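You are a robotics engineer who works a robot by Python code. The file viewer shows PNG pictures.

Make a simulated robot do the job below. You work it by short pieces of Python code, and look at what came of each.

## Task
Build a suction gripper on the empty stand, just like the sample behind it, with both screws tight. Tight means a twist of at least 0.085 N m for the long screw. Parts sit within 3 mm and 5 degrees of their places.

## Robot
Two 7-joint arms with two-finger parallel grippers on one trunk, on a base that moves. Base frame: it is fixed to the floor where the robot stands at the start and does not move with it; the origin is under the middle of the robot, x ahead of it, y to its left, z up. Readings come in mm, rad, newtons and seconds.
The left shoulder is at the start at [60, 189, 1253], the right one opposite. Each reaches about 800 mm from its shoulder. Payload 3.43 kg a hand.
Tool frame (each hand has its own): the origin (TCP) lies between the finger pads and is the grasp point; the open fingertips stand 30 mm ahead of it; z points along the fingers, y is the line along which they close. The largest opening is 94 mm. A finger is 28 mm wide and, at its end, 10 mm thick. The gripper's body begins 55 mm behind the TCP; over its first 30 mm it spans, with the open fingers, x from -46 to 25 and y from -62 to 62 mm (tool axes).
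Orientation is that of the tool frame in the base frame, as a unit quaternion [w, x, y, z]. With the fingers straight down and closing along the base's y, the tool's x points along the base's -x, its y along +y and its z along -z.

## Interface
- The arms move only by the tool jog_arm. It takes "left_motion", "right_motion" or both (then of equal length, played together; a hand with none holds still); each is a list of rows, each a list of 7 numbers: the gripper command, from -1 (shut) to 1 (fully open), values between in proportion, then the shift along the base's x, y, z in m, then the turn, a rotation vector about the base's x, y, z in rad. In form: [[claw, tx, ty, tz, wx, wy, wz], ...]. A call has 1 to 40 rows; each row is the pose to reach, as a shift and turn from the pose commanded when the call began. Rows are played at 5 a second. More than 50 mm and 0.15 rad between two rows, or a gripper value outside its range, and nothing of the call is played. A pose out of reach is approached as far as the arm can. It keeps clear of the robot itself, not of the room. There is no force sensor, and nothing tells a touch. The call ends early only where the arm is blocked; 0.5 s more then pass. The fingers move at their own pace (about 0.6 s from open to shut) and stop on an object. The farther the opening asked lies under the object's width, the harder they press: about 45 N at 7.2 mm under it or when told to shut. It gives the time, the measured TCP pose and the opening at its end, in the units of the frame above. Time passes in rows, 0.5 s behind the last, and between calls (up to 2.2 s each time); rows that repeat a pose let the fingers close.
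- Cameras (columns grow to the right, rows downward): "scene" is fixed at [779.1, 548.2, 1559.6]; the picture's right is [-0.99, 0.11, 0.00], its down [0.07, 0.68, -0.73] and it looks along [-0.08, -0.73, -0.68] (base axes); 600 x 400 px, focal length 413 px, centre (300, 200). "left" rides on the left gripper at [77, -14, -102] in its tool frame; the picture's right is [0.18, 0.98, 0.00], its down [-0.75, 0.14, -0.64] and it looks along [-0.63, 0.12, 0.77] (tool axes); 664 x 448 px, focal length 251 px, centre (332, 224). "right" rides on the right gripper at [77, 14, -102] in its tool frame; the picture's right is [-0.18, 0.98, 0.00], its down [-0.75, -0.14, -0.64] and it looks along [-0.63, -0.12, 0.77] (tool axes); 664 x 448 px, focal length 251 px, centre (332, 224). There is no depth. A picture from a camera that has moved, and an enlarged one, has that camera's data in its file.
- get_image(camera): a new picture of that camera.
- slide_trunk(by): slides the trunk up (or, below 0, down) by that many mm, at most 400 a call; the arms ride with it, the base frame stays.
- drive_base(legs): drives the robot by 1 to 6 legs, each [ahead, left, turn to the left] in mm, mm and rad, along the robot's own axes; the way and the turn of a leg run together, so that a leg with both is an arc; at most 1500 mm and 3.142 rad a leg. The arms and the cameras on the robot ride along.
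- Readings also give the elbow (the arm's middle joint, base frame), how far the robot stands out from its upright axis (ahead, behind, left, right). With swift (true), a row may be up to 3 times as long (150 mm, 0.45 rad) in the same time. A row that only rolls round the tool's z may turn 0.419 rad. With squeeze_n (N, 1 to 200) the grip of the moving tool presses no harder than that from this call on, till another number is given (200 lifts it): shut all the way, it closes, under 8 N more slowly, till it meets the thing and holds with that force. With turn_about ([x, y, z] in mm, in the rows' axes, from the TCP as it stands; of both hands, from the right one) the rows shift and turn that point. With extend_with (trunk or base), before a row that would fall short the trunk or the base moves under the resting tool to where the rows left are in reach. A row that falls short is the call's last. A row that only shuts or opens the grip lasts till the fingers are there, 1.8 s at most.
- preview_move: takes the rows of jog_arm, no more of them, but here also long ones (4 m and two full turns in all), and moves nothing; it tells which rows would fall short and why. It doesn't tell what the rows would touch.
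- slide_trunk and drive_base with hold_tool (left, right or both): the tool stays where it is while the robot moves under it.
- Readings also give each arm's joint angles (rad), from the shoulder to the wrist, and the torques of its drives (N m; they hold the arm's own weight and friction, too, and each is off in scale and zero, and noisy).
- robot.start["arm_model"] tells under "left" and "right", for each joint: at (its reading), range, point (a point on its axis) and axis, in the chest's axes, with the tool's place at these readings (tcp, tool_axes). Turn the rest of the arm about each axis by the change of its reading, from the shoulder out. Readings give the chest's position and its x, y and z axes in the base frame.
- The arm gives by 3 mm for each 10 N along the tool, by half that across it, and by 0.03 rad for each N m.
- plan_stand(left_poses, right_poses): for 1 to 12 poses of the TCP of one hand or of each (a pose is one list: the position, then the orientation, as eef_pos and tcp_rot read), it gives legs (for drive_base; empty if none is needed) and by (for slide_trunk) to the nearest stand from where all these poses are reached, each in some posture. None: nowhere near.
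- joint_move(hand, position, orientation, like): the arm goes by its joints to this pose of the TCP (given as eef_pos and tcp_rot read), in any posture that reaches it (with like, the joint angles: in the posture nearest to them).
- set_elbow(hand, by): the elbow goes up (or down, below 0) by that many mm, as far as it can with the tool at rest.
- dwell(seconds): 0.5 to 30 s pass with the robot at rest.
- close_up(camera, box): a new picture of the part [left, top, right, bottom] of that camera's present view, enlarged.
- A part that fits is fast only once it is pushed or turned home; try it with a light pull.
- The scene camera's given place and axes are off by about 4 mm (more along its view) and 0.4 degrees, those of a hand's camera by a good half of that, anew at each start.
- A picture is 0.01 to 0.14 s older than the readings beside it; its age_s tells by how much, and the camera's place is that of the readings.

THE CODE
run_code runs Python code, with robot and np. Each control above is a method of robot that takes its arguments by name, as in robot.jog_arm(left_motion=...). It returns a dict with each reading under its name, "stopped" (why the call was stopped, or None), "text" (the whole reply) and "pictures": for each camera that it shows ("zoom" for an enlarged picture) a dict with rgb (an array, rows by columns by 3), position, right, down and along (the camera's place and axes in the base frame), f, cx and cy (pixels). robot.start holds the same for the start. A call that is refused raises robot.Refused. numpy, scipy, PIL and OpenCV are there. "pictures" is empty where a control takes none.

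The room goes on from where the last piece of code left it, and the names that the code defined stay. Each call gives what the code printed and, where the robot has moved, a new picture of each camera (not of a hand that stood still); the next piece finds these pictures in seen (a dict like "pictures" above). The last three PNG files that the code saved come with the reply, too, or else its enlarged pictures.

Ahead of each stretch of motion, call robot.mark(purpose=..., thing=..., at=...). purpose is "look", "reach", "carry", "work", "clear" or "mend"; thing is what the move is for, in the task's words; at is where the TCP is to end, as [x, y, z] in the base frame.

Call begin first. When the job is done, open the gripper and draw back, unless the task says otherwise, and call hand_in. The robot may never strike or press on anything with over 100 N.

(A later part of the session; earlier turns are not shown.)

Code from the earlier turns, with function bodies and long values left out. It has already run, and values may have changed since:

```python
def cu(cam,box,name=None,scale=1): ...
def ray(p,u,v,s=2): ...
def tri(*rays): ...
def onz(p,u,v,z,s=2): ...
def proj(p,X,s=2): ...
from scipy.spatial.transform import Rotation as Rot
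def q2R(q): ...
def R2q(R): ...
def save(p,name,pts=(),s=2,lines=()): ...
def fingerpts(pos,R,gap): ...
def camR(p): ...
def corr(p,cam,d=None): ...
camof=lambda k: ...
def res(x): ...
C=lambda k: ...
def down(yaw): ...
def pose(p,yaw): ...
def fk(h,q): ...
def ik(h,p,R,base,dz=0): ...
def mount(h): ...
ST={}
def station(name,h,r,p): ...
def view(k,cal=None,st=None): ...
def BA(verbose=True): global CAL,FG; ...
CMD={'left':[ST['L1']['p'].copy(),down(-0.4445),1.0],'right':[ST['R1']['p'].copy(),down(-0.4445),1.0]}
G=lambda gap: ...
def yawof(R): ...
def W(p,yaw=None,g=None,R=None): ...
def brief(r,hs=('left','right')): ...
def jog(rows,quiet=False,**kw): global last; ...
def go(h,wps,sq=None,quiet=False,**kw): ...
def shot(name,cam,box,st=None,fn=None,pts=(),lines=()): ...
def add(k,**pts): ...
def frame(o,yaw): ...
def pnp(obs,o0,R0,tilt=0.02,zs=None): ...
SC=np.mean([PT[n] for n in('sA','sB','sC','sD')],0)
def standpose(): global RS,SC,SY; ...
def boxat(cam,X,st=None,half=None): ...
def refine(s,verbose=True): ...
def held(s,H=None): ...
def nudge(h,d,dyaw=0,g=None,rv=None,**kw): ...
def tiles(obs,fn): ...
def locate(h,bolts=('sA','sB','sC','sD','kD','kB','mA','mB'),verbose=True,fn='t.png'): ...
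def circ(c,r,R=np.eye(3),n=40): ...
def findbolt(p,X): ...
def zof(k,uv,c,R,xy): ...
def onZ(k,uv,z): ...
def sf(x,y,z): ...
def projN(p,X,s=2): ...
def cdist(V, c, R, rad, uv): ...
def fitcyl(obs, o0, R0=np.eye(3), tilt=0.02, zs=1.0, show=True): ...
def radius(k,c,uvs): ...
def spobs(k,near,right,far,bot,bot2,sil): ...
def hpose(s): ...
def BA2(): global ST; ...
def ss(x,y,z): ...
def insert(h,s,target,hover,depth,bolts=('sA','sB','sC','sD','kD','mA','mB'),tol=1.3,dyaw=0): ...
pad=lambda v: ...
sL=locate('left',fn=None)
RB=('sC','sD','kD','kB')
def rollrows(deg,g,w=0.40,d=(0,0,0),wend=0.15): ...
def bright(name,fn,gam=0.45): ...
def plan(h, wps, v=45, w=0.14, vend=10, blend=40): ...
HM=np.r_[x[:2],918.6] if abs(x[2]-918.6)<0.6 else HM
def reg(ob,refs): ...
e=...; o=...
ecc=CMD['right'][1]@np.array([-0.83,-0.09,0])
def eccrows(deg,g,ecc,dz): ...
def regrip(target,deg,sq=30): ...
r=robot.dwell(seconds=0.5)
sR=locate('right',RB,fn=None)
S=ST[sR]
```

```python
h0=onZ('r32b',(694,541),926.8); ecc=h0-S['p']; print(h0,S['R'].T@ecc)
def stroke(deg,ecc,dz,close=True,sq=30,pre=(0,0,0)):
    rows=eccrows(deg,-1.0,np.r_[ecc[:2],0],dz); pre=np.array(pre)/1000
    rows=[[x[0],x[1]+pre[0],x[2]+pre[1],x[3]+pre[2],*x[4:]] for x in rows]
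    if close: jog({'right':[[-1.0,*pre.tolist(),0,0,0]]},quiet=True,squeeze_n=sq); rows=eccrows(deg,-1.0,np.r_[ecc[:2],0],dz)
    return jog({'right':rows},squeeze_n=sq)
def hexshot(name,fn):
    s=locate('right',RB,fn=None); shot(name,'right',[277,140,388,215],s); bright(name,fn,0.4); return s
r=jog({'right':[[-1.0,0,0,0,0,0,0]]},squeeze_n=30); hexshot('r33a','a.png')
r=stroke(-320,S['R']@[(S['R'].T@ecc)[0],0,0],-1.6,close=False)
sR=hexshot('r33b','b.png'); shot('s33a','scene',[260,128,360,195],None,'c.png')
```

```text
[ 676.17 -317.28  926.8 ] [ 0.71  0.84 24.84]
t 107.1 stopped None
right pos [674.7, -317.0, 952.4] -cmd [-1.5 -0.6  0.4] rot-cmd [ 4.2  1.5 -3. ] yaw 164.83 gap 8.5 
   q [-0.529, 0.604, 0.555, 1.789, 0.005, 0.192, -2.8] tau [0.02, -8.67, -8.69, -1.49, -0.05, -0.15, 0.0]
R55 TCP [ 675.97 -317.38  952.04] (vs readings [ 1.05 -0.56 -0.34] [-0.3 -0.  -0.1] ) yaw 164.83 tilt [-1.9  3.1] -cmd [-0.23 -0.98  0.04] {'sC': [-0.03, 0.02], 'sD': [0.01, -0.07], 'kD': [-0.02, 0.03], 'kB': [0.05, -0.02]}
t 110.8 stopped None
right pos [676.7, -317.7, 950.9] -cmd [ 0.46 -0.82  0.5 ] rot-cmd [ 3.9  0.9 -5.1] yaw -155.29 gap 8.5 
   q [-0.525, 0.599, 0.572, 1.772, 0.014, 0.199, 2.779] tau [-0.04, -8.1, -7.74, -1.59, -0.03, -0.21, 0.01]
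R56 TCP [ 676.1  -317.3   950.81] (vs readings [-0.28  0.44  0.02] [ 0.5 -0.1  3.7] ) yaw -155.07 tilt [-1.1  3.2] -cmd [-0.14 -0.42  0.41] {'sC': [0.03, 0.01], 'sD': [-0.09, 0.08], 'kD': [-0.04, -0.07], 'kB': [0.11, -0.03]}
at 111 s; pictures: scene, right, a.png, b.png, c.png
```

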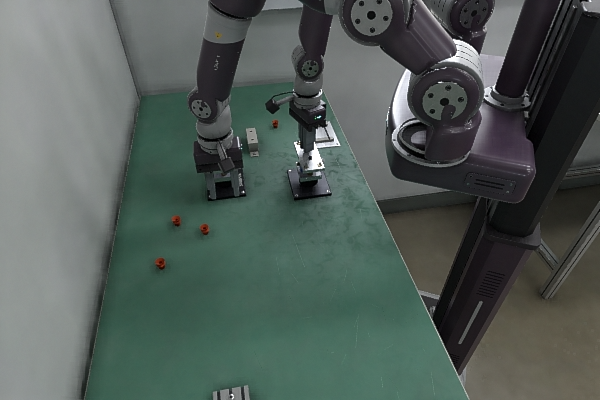

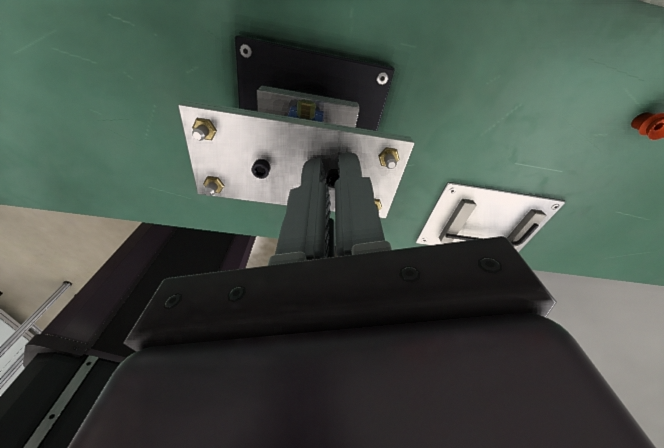

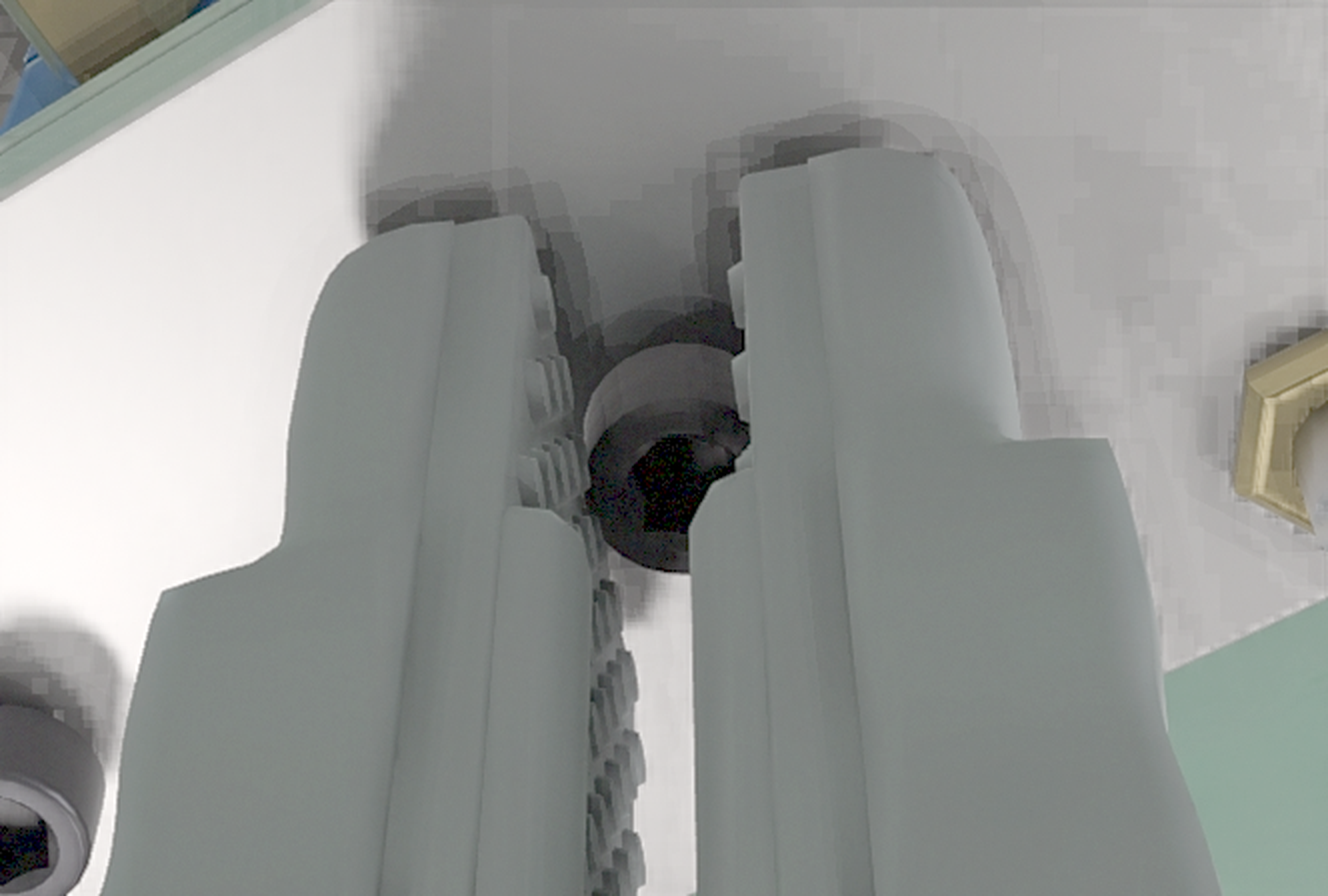

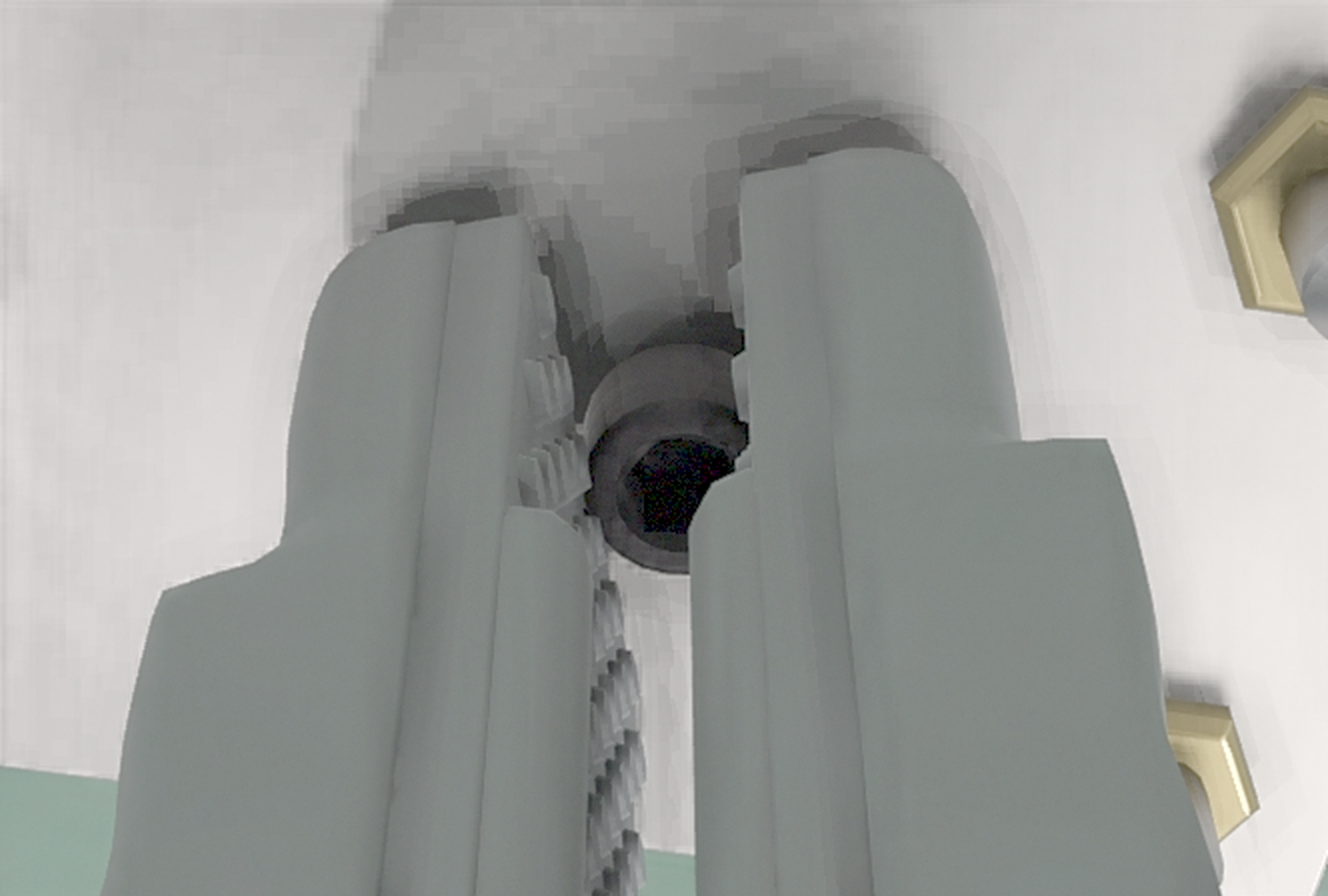

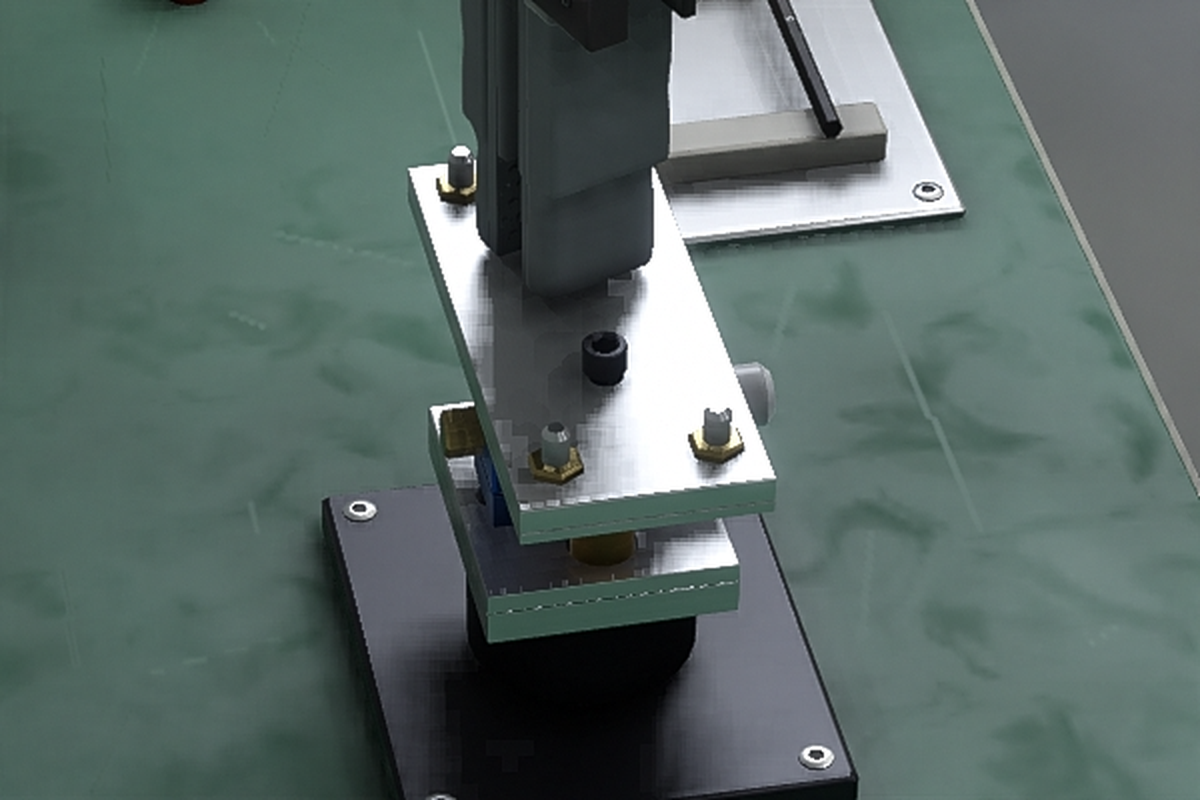

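```python
r=regrip([676.2,-316.4,950.8],320)
r=jog({'right':[[-1.0,0,0,0,0,0,0]]},squeeze_n=30); hexshot('r34a','a.png')
r=stroke(-320,np.zeros(3),-1.3,close=False)
sR=hexshot('r34b','b.png'); shot('s34a','scene',[260,128,360,195],None,'c.png')
```

```text
t 114.8 stopped None
right pos [676.5, -317.6, 950.2] -cmd [ 0.3 -1.2 -0.6] rot-cmd [-4.   0.5  3.2] yaw 165.18 gap 16.8 
   q [-0.532, 0.609, 0.557, 1.785, -0.023, 0.188, -2.772] tau [-0.15, -8.82, -7.92, -1.34, -0.05, -0.16, -0.04]
t 115.4 stopped None
right pos [676.3, -317.6, 950.3] -cmd [ 0.1 -1.2 -0.5] rot-cmd [-3.7  2.5  3.2] yaw 165.18 gap 8.8 
   q [-0.532, 0.611, 0.555, 1.784, -0.021, 0.192, -2.773] tau [-0.09, -7.89, -8.01, -1.87, 0.05, -0.26, -0.09]
R57 TCP [ 676.05 -316.61  950.44] (vs readings [ 0.6  0.5 -0.5] [ 0.5 -0.3 -0.3] ) yaw 165.1 tilt [-1.7 -3.1] -cmd [-0.15 -0.21 -0.36] {'sC': [0.09, -0.02], 'sD': [-0.06, 0.01], 'kD': [-0.04, 0.03], 'kB': [-0.0, -0.04]}
t 119.0 stopped None
right pos [675.1, -316.3, 948.5] -cmd [-1.1  0.1 -1. ] rot-cmd [ 0.   0.  -5.1] yaw -155.29 gap 8.1 
   q [-0.532, 0.602, 0.572, 1.773, -0.014, 0.192, 2.81] tau [-0.55, -9.24, -8.96, -2.63, 0.15, -0.5, -0.09]
R58 TCP [ 675.64 -316.88  949.66] (vs readings [ 0.52 -0.62 -0.09] [-0.   0.1 10.7] ) yaw -154.71 tilt [ 0.8 -0.5] -cmd [-0.56 -0.48  0.16] {'sC': [-0.03, -0.01], 'sD': [-0.02, 0.06], 'kD': [-0.05, -0.12], 'kB': [0.17, 0.05]}
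at 119 s; pictures: scene, a.png, b.png, c.png
```

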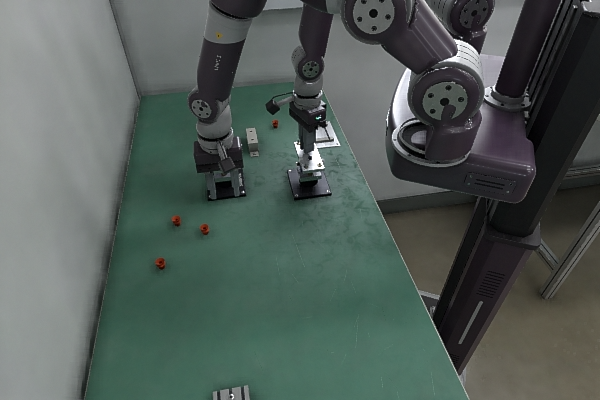

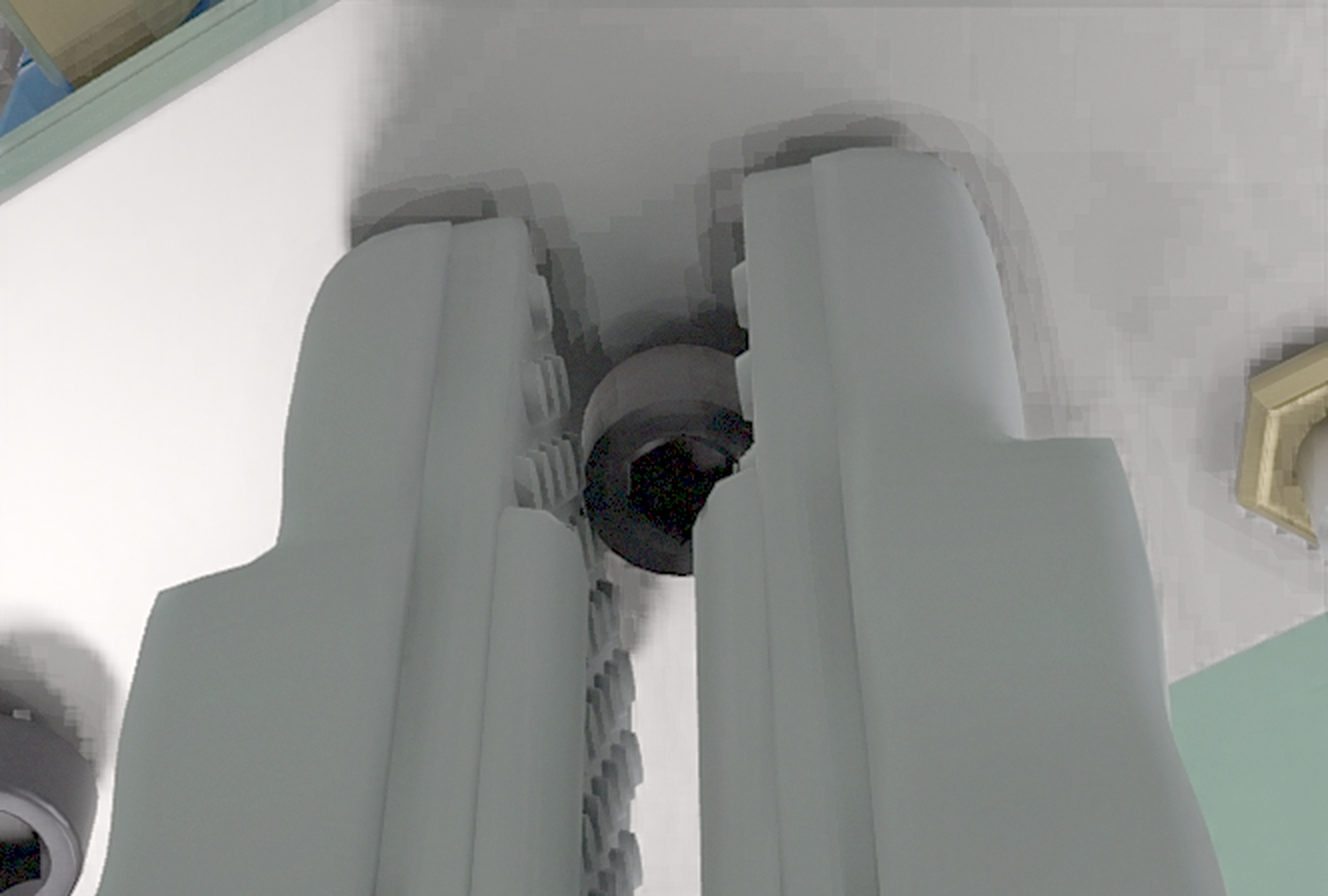

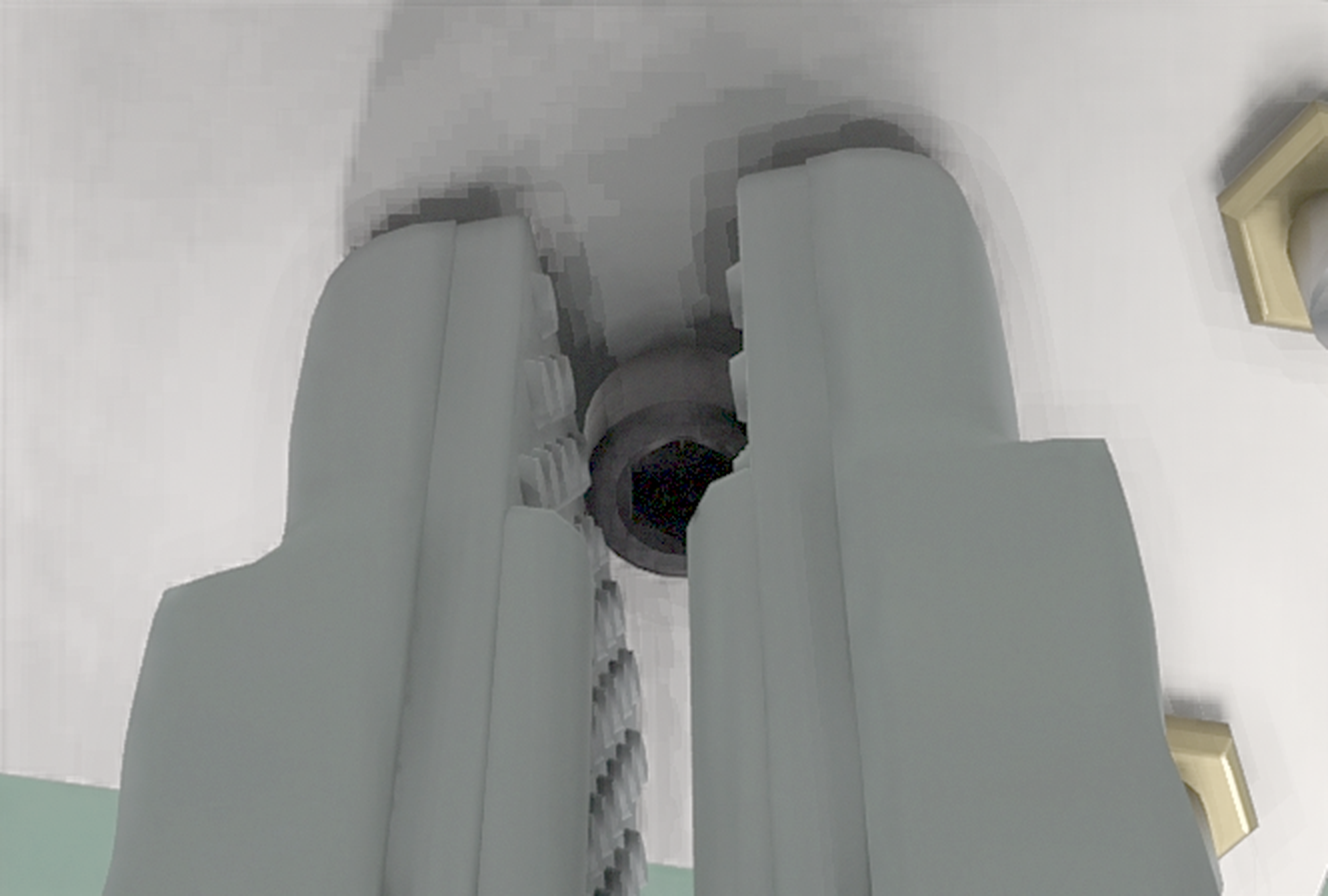

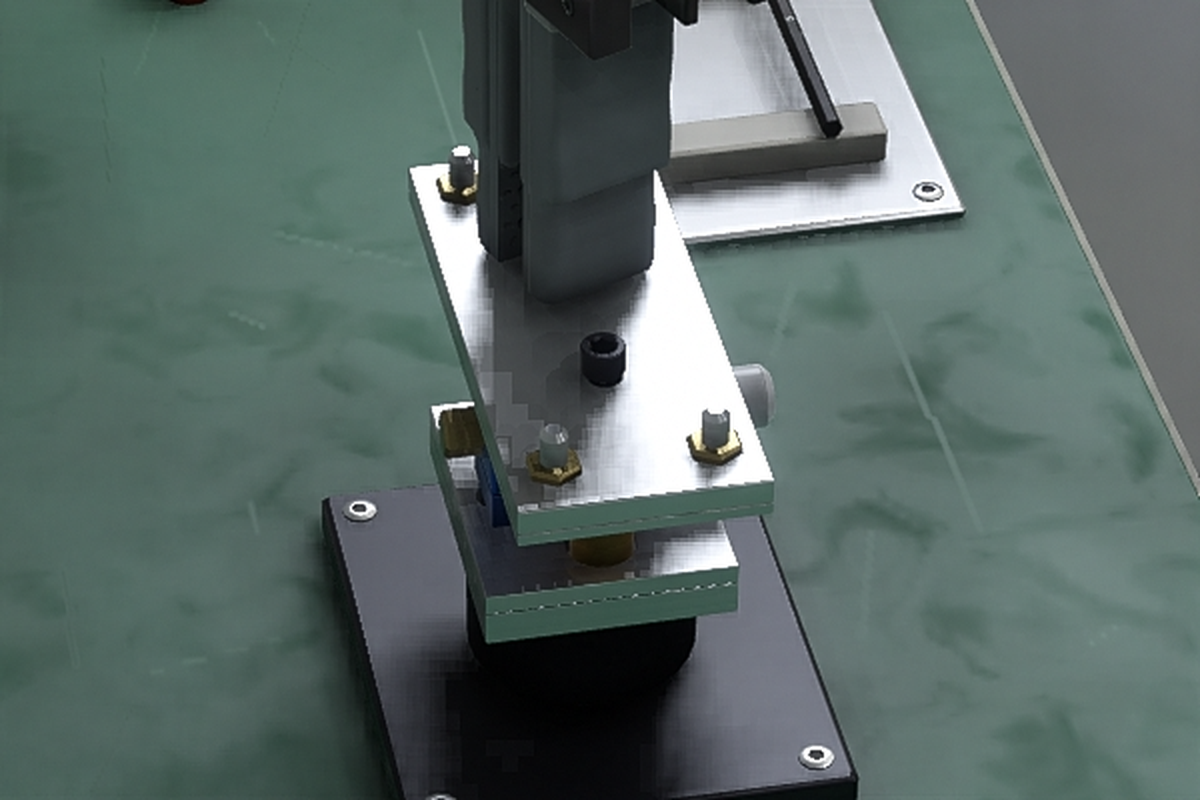

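```python
r=regrip([676.0,-316.5,950.0],320)
r=jog({'right':[[-1.0,0,0,0,0,0,0]]},squeeze_n=30); hexshot('r35a','a.png')
r=jog({'right':rollrows(-100,-1.0,w=0.25,d=(0,0,-0.4),wend=0.08)})
sR=hexshot('r35b','b.png'); shot('s35a','scene',[260,128,360,195],None,'c.png')
```

```text
t 123.0 stopped None
right pos [674.9, -316.2, 950.1] -cmd [-1.1  0.3  0.1] rot-cmd [-4.2 -1.5  3.2] yaw 165.18 gap 17.3 
   q [-0.531, 0.6, 0.572, 1.773, -0.03, 0.194, -2.768] tau [0.05, -8.66, -8.02, -1.35, 0.03, -0.15, -0.04]
t 123.9 stopped None
right pos [675.2, -315.9, 950.3] -cmd [-0.8  0.6  0.3] rot-cmd [4.2 1.5 3.2] yaw 165.18 gap 8.9 
   q [-0.525, 0.602, 0.571, 1.773, 0.017, 0.195, -2.819] tau [0.82, -7.72, -7.84, -1.55, -0.09, 0.0, 0.0]
R59 TCP [ 676.58 -317.31  950.36] (vs readings [ 1.25 -0.68 -0.57] [ 0.1 -0.3 -0.3] ) yaw 165.12 tilt [-1.4  4. ] -cmd [ 0.58 -0.81  0.36] {'sC': [0.07, 0.0], 'sD': [-0.04, -0.03], 'kD': [-0.02, 0.01], 'kB': [0.0, -0.02]}
t 126.1 stopped None
right pos [674.8, -315.9, 950.0] -cmd [-1.2  0.6  0.4] rot-cmd [ 1.2  5.5 -1.2] yaw 64.93 gap 8.9 
   q [-0.527, 0.599, 0.579, 1.765, 0.007, 0.201, -1.059] tau [-0.05, -7.89, -7.69, -1.77, 0.04, -0.1, 0.0]
R60 TCP [ 675.89 -316.94  950.77] (vs readings [ 0.81 -0.34  0.21] [-0.1 -0.2  0. ] ) yaw 64.99 tilt [-5.1  0.8] -cmd [-0.11 -0.44  1.17] {'sC': [-0.03, 0.01]}
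at 126 s; pictures: scene, right, a.png, b.png, c.png
```

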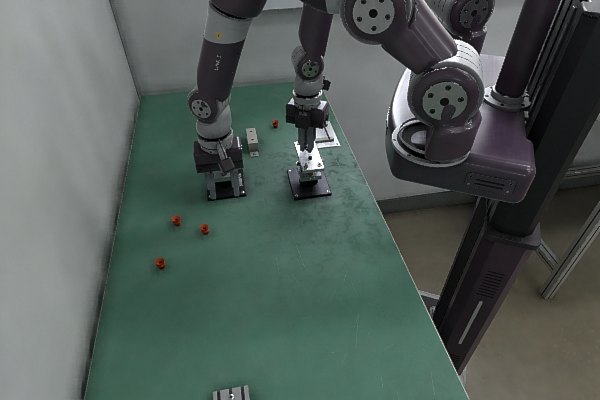

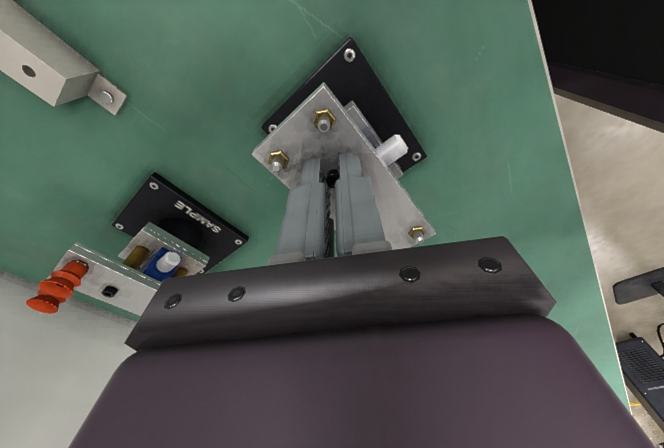

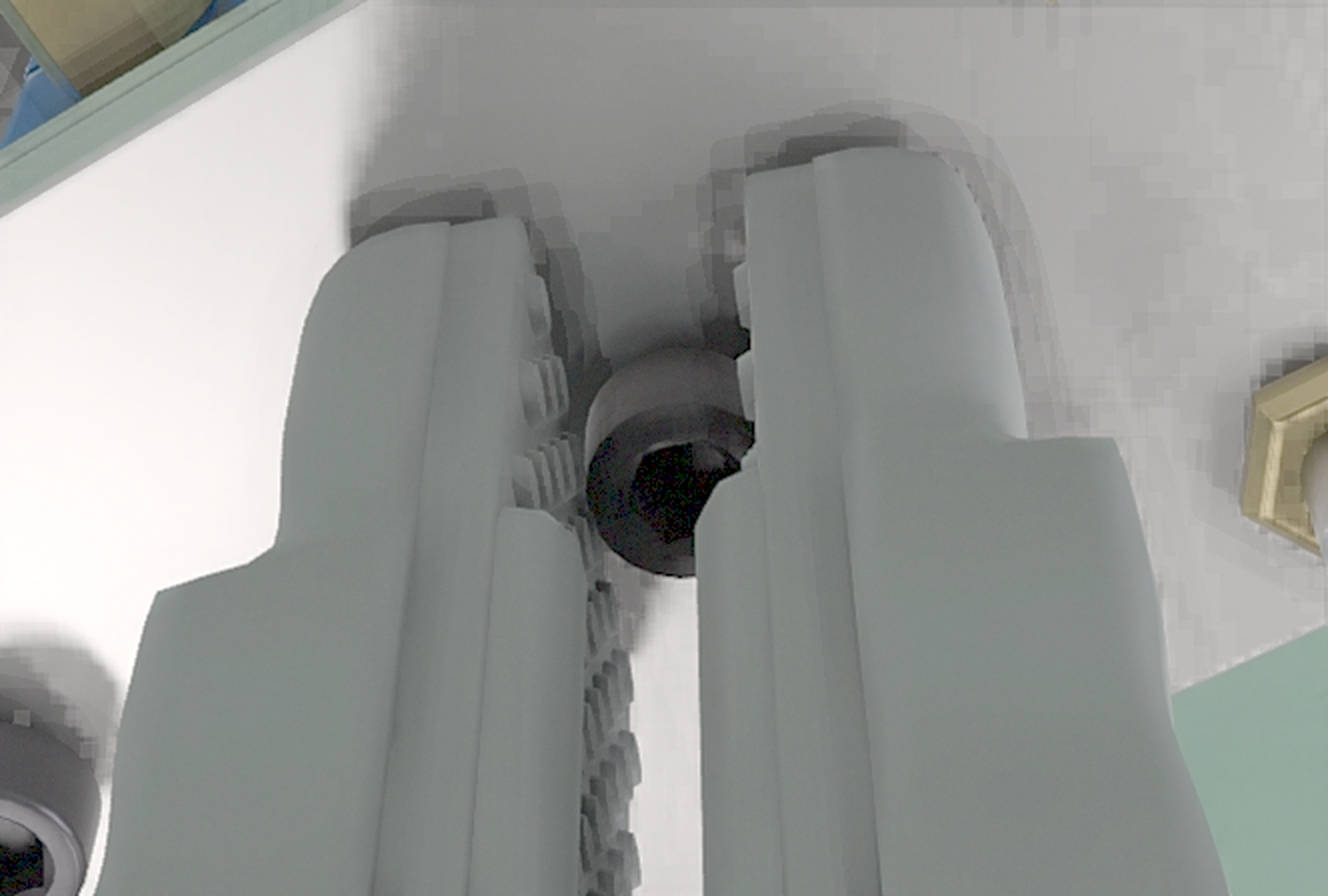

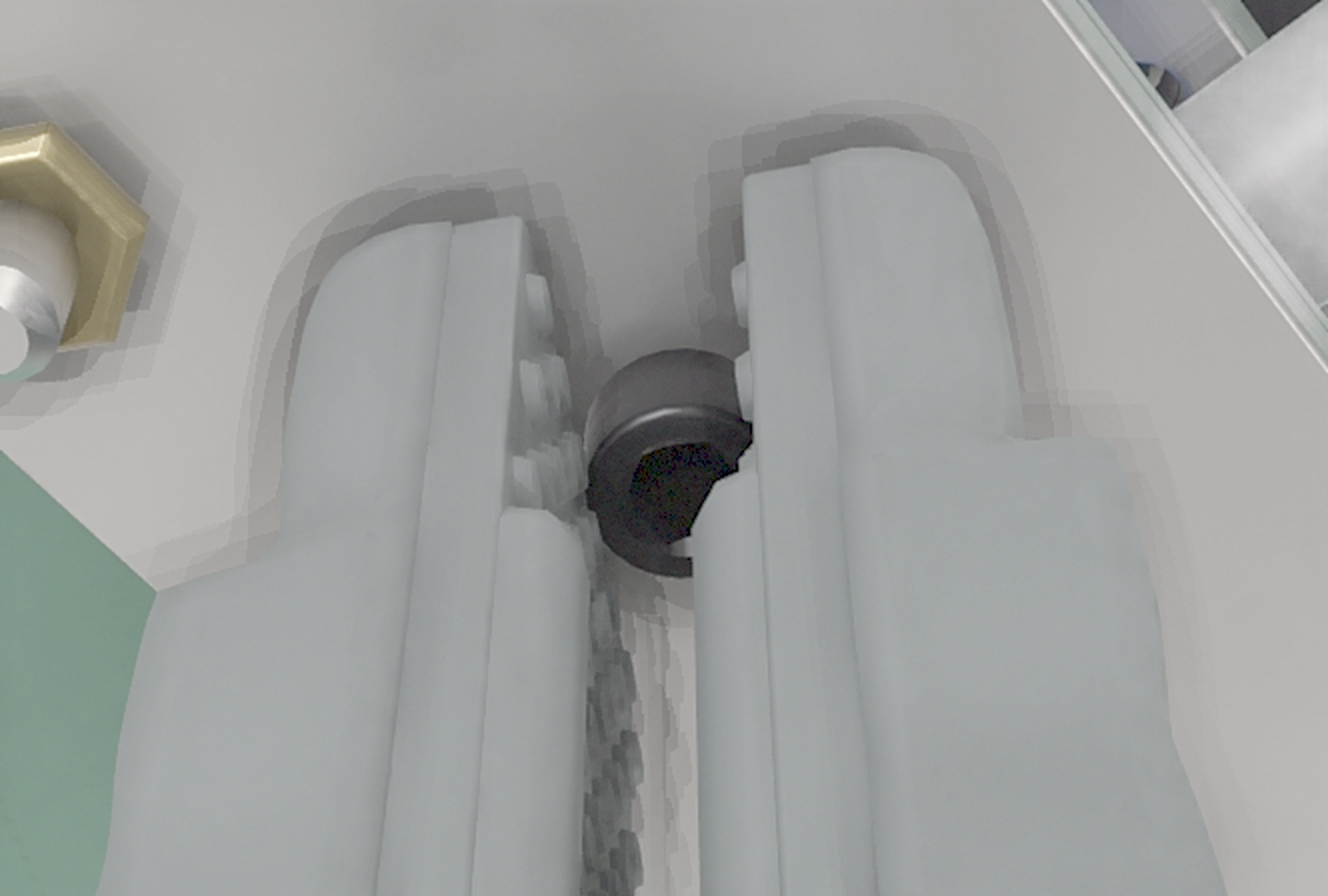

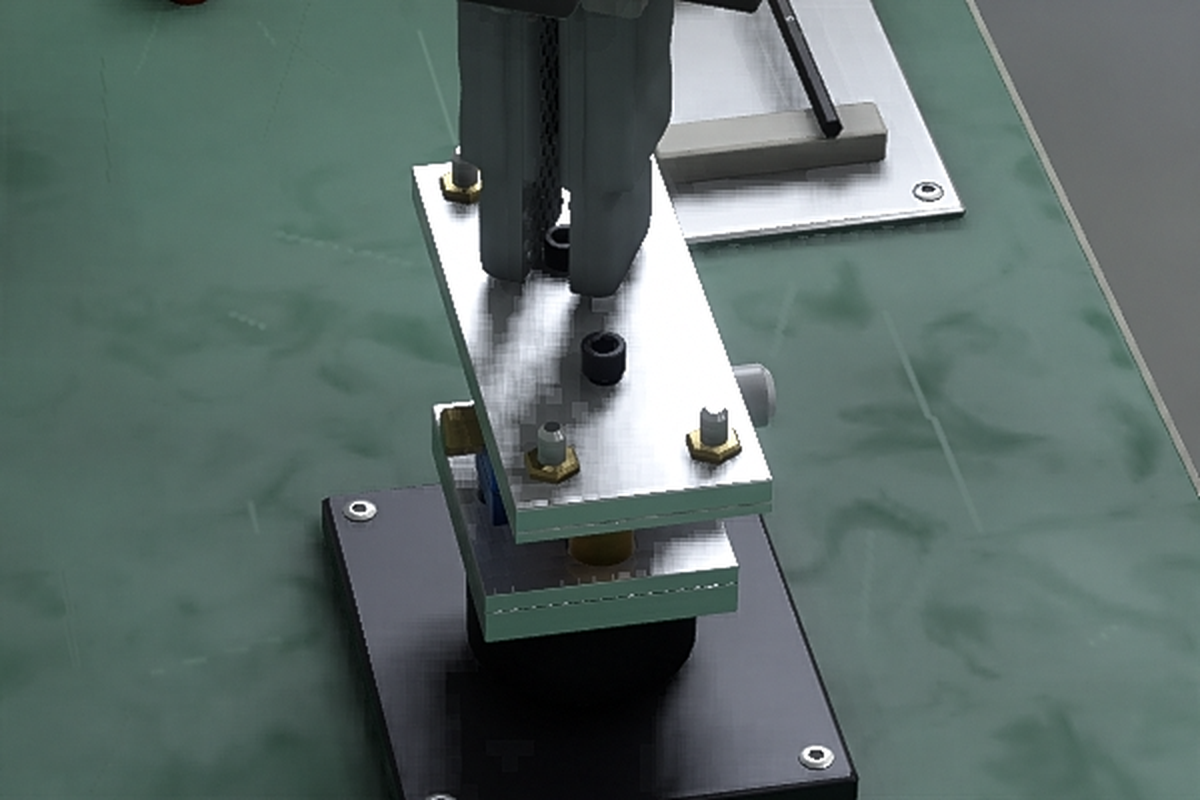

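```python
r=jog({'right':rollrows(-100,-1.0,w=0.25,d=(0,0,-0.3),wend=0.08)})
def hexshot(name,fn):
    s=locate('right',('sA','sB','sC','sD','kD','mA','mB'),fn=None); shot(name,'right',[277,140,388,215],s); bright(name,fn,0.4); return s
sR=hexshot('r36b','b.png'); shot('s36a','scene',[260,128,360,195],None,'c.png')
```

```text
t 128.2 stopped None
right pos [674.7, -316.0, 949.7] -cmd [-1.3  0.5  0.4] rot-cmd [-6.4  6.2 -2.9] yaw -35.17 gap 8.8 
   q [-0.531, 0.6, 0.579, 1.763, -0.021, 0.206, 0.721] tau [-0.81, -7.96, -7.93, -1.71, 0.19, -0.22, 0.02]
R61 TCP [ 675.59 -317.07  949.65] (vs readings [ 0.49 -0.05 -0.  ] [0.1 0.2 5.2] ) yaw -34.89 tilt [-6.1 -5.9] -cmd [-0.41 -0.57  0.35] {'sA': [-0.11, 0.16], 'kD': [0.05, -0.03], 'mB': [0.06, -0.1]}
at 128 s; pictures: scene, right, b.png, c.png
```

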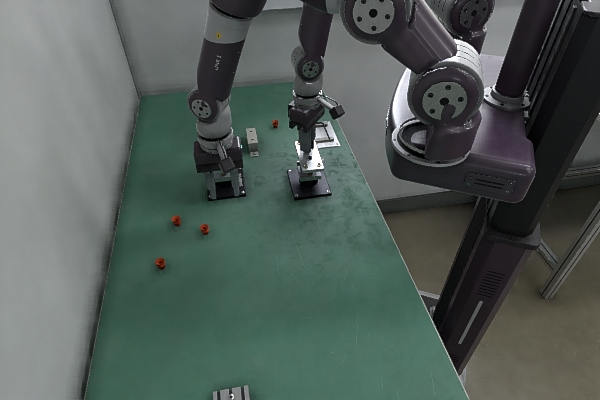

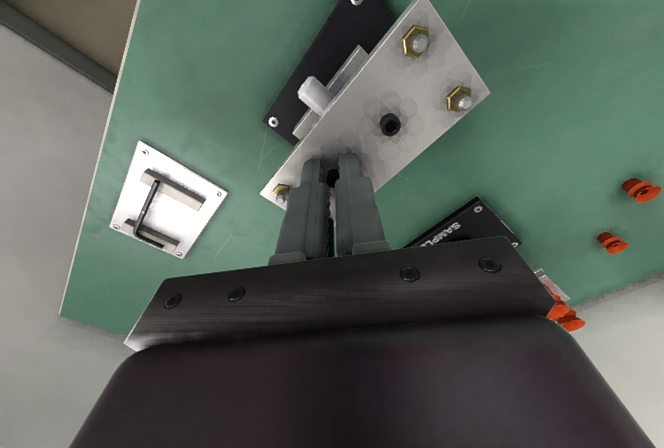

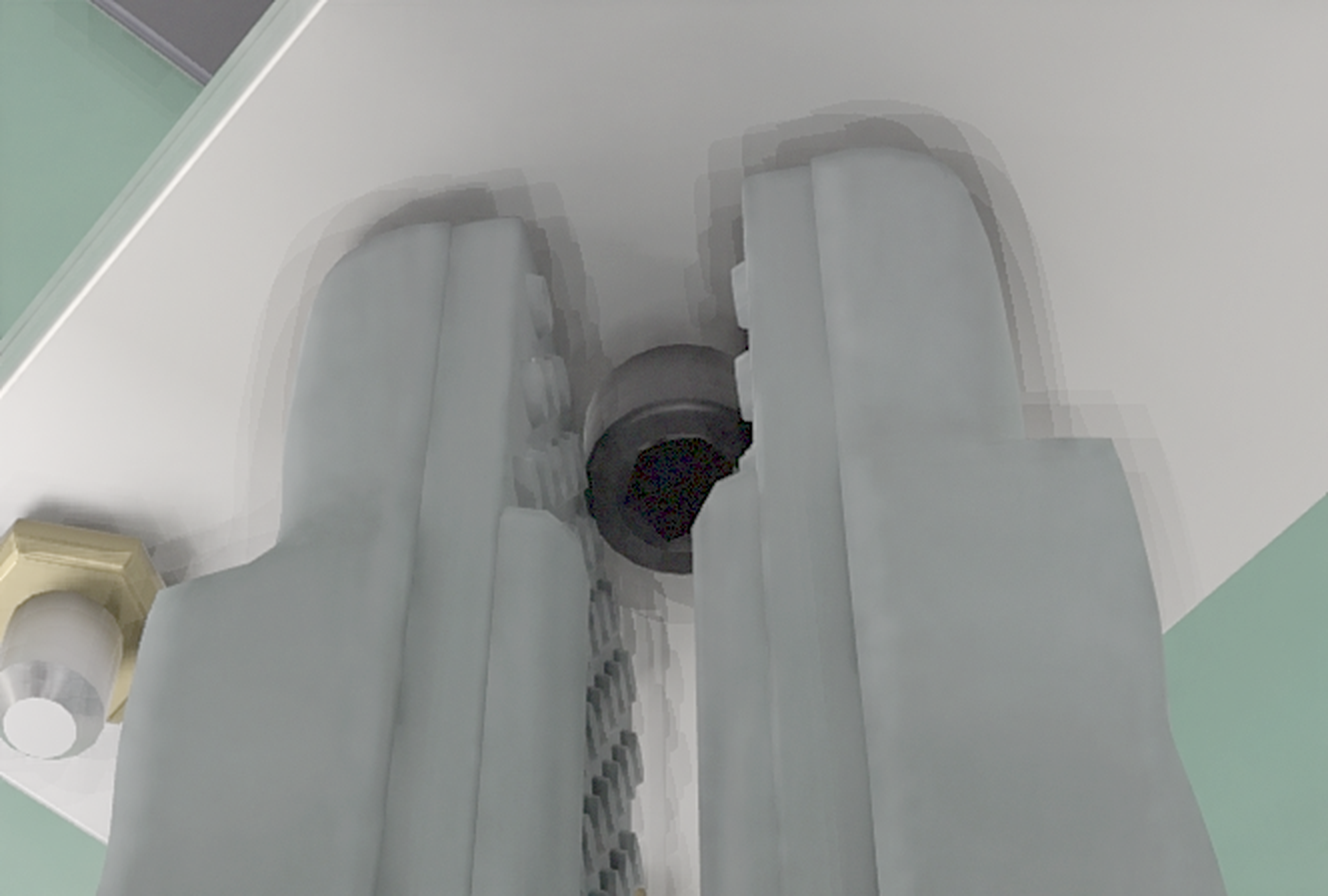

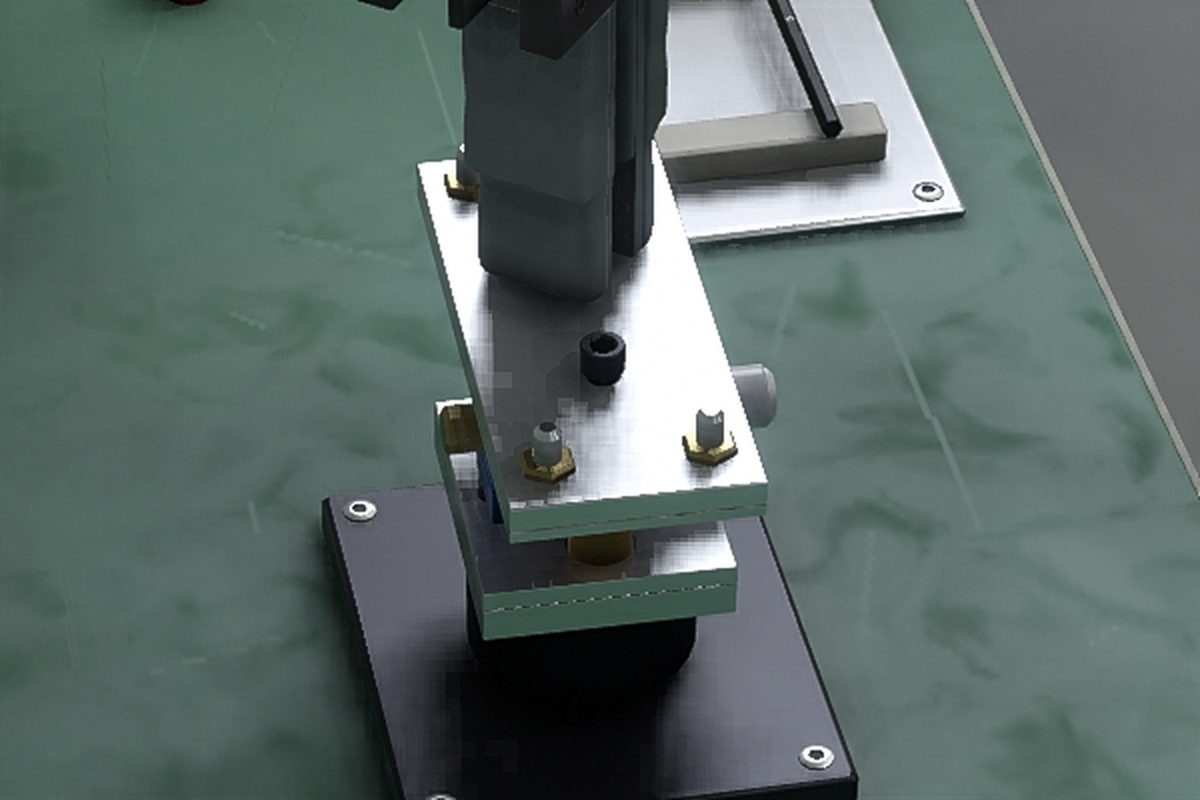

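```python
def stack(k,pl,ad,zp=918.6,za=872.6):
    a,b=26.75,61.68; out=[]
    for nm,obs,z,m in (('plate',pl,zp,[(a,-b),(a,b),(-a,b),(-a,-b)]),('adapter',ad,za,[(27.72,-33.83),(27.72,33.83),(-27.72,33.83),(-27.72,-33.83)])):
        P=np.array([(RS.T@(onZ(k,uv,z)-SC))[:2] for uv in obs]); M=np.array(m[:len(obs)]); Pc=P-P.mean(0); Mc=M-M.mean(0)
        th=np.arctan2(np.sum(Mc[:,0]*Pc[:,1]-Mc[:,1]*Pc[:,0]),np.sum(Mc*Pc)); R2=np.array([[np.cos(th),-np.sin(th)],[np.sin(th),np.cos(th)]]); t=P.mean(0)-R2@M.mean(0)
        print(nm,'centre',t,'yaw',round(np.degrees(th),2),'res',np.abs(Pc-Mc@R2.T).max().round(2)); out.append((t,th))
    return out
stack('s20a',[(412,168),(522,511),(777,479)],[(434,407),(489,597),(742,567)])
stack('s34a',[(410,168),(517,510),(774,480)],[(431,407),(485,597),(738,567)])
stack('s36a',[(418,163),(510,506),(767,484)],[(436,402),(483,594),(736,568)])
```

```text
plate centre [-0.25  0.8 ] yaw 0.37 res 0.14
adapter centre [-0.24  0.59] yaw -0.29 res 0.16
plate centre [0.35 0.71] yaw 0.14 res 0.43
adapter centre [0.53 0.45] yaw -0.37 res 0.15
plate centre [-0.03  0.3 ] yaw -1.67 res 0.77
adapter centre [-0.   -0.09] yaw -1.93 res 0.17
at 128 s; pictures: none, as the robot has not moved
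```

```python
r=jog({'right':rollrows(-40,-1.0,w=0.15,d=(0,0,-0.05),wend=0.06)})
sR=hexshot('r37b','b.png'); shot('s37a','scene',[260,128,360,195],None,'c.png')
```

```text
t 129.6 stopped None
right pos [675.7, -317.4, 949.6] -cmd [-0.3  -0.9   0.35] rot-cmd [3.7 4.8 2. ] yaw -74.89 gap 8.7 
   q [-0.529, 0.602, 0.579, 1.761, 0.007, 0.204, 1.384] tau [0.01, -8.22, -8.79, -2.76, 0.04, -0.63, 0.06]
R62 TCP [ 675.8  -316.73  949.38] (vs readings [ 0.22  0.37 -0.2 ] [0.7 0.2 9.8] ) yaw -74.28 tilt [-5.8  3.2] -cmd [-0.2  -0.23  0.13] {'sB': [-0.03, 0.15], 'mA': [-0.12, -0.1], 'mB': [0.14, -0.05]}
at 130 s; pictures: scene, right, b.png, c.png
```

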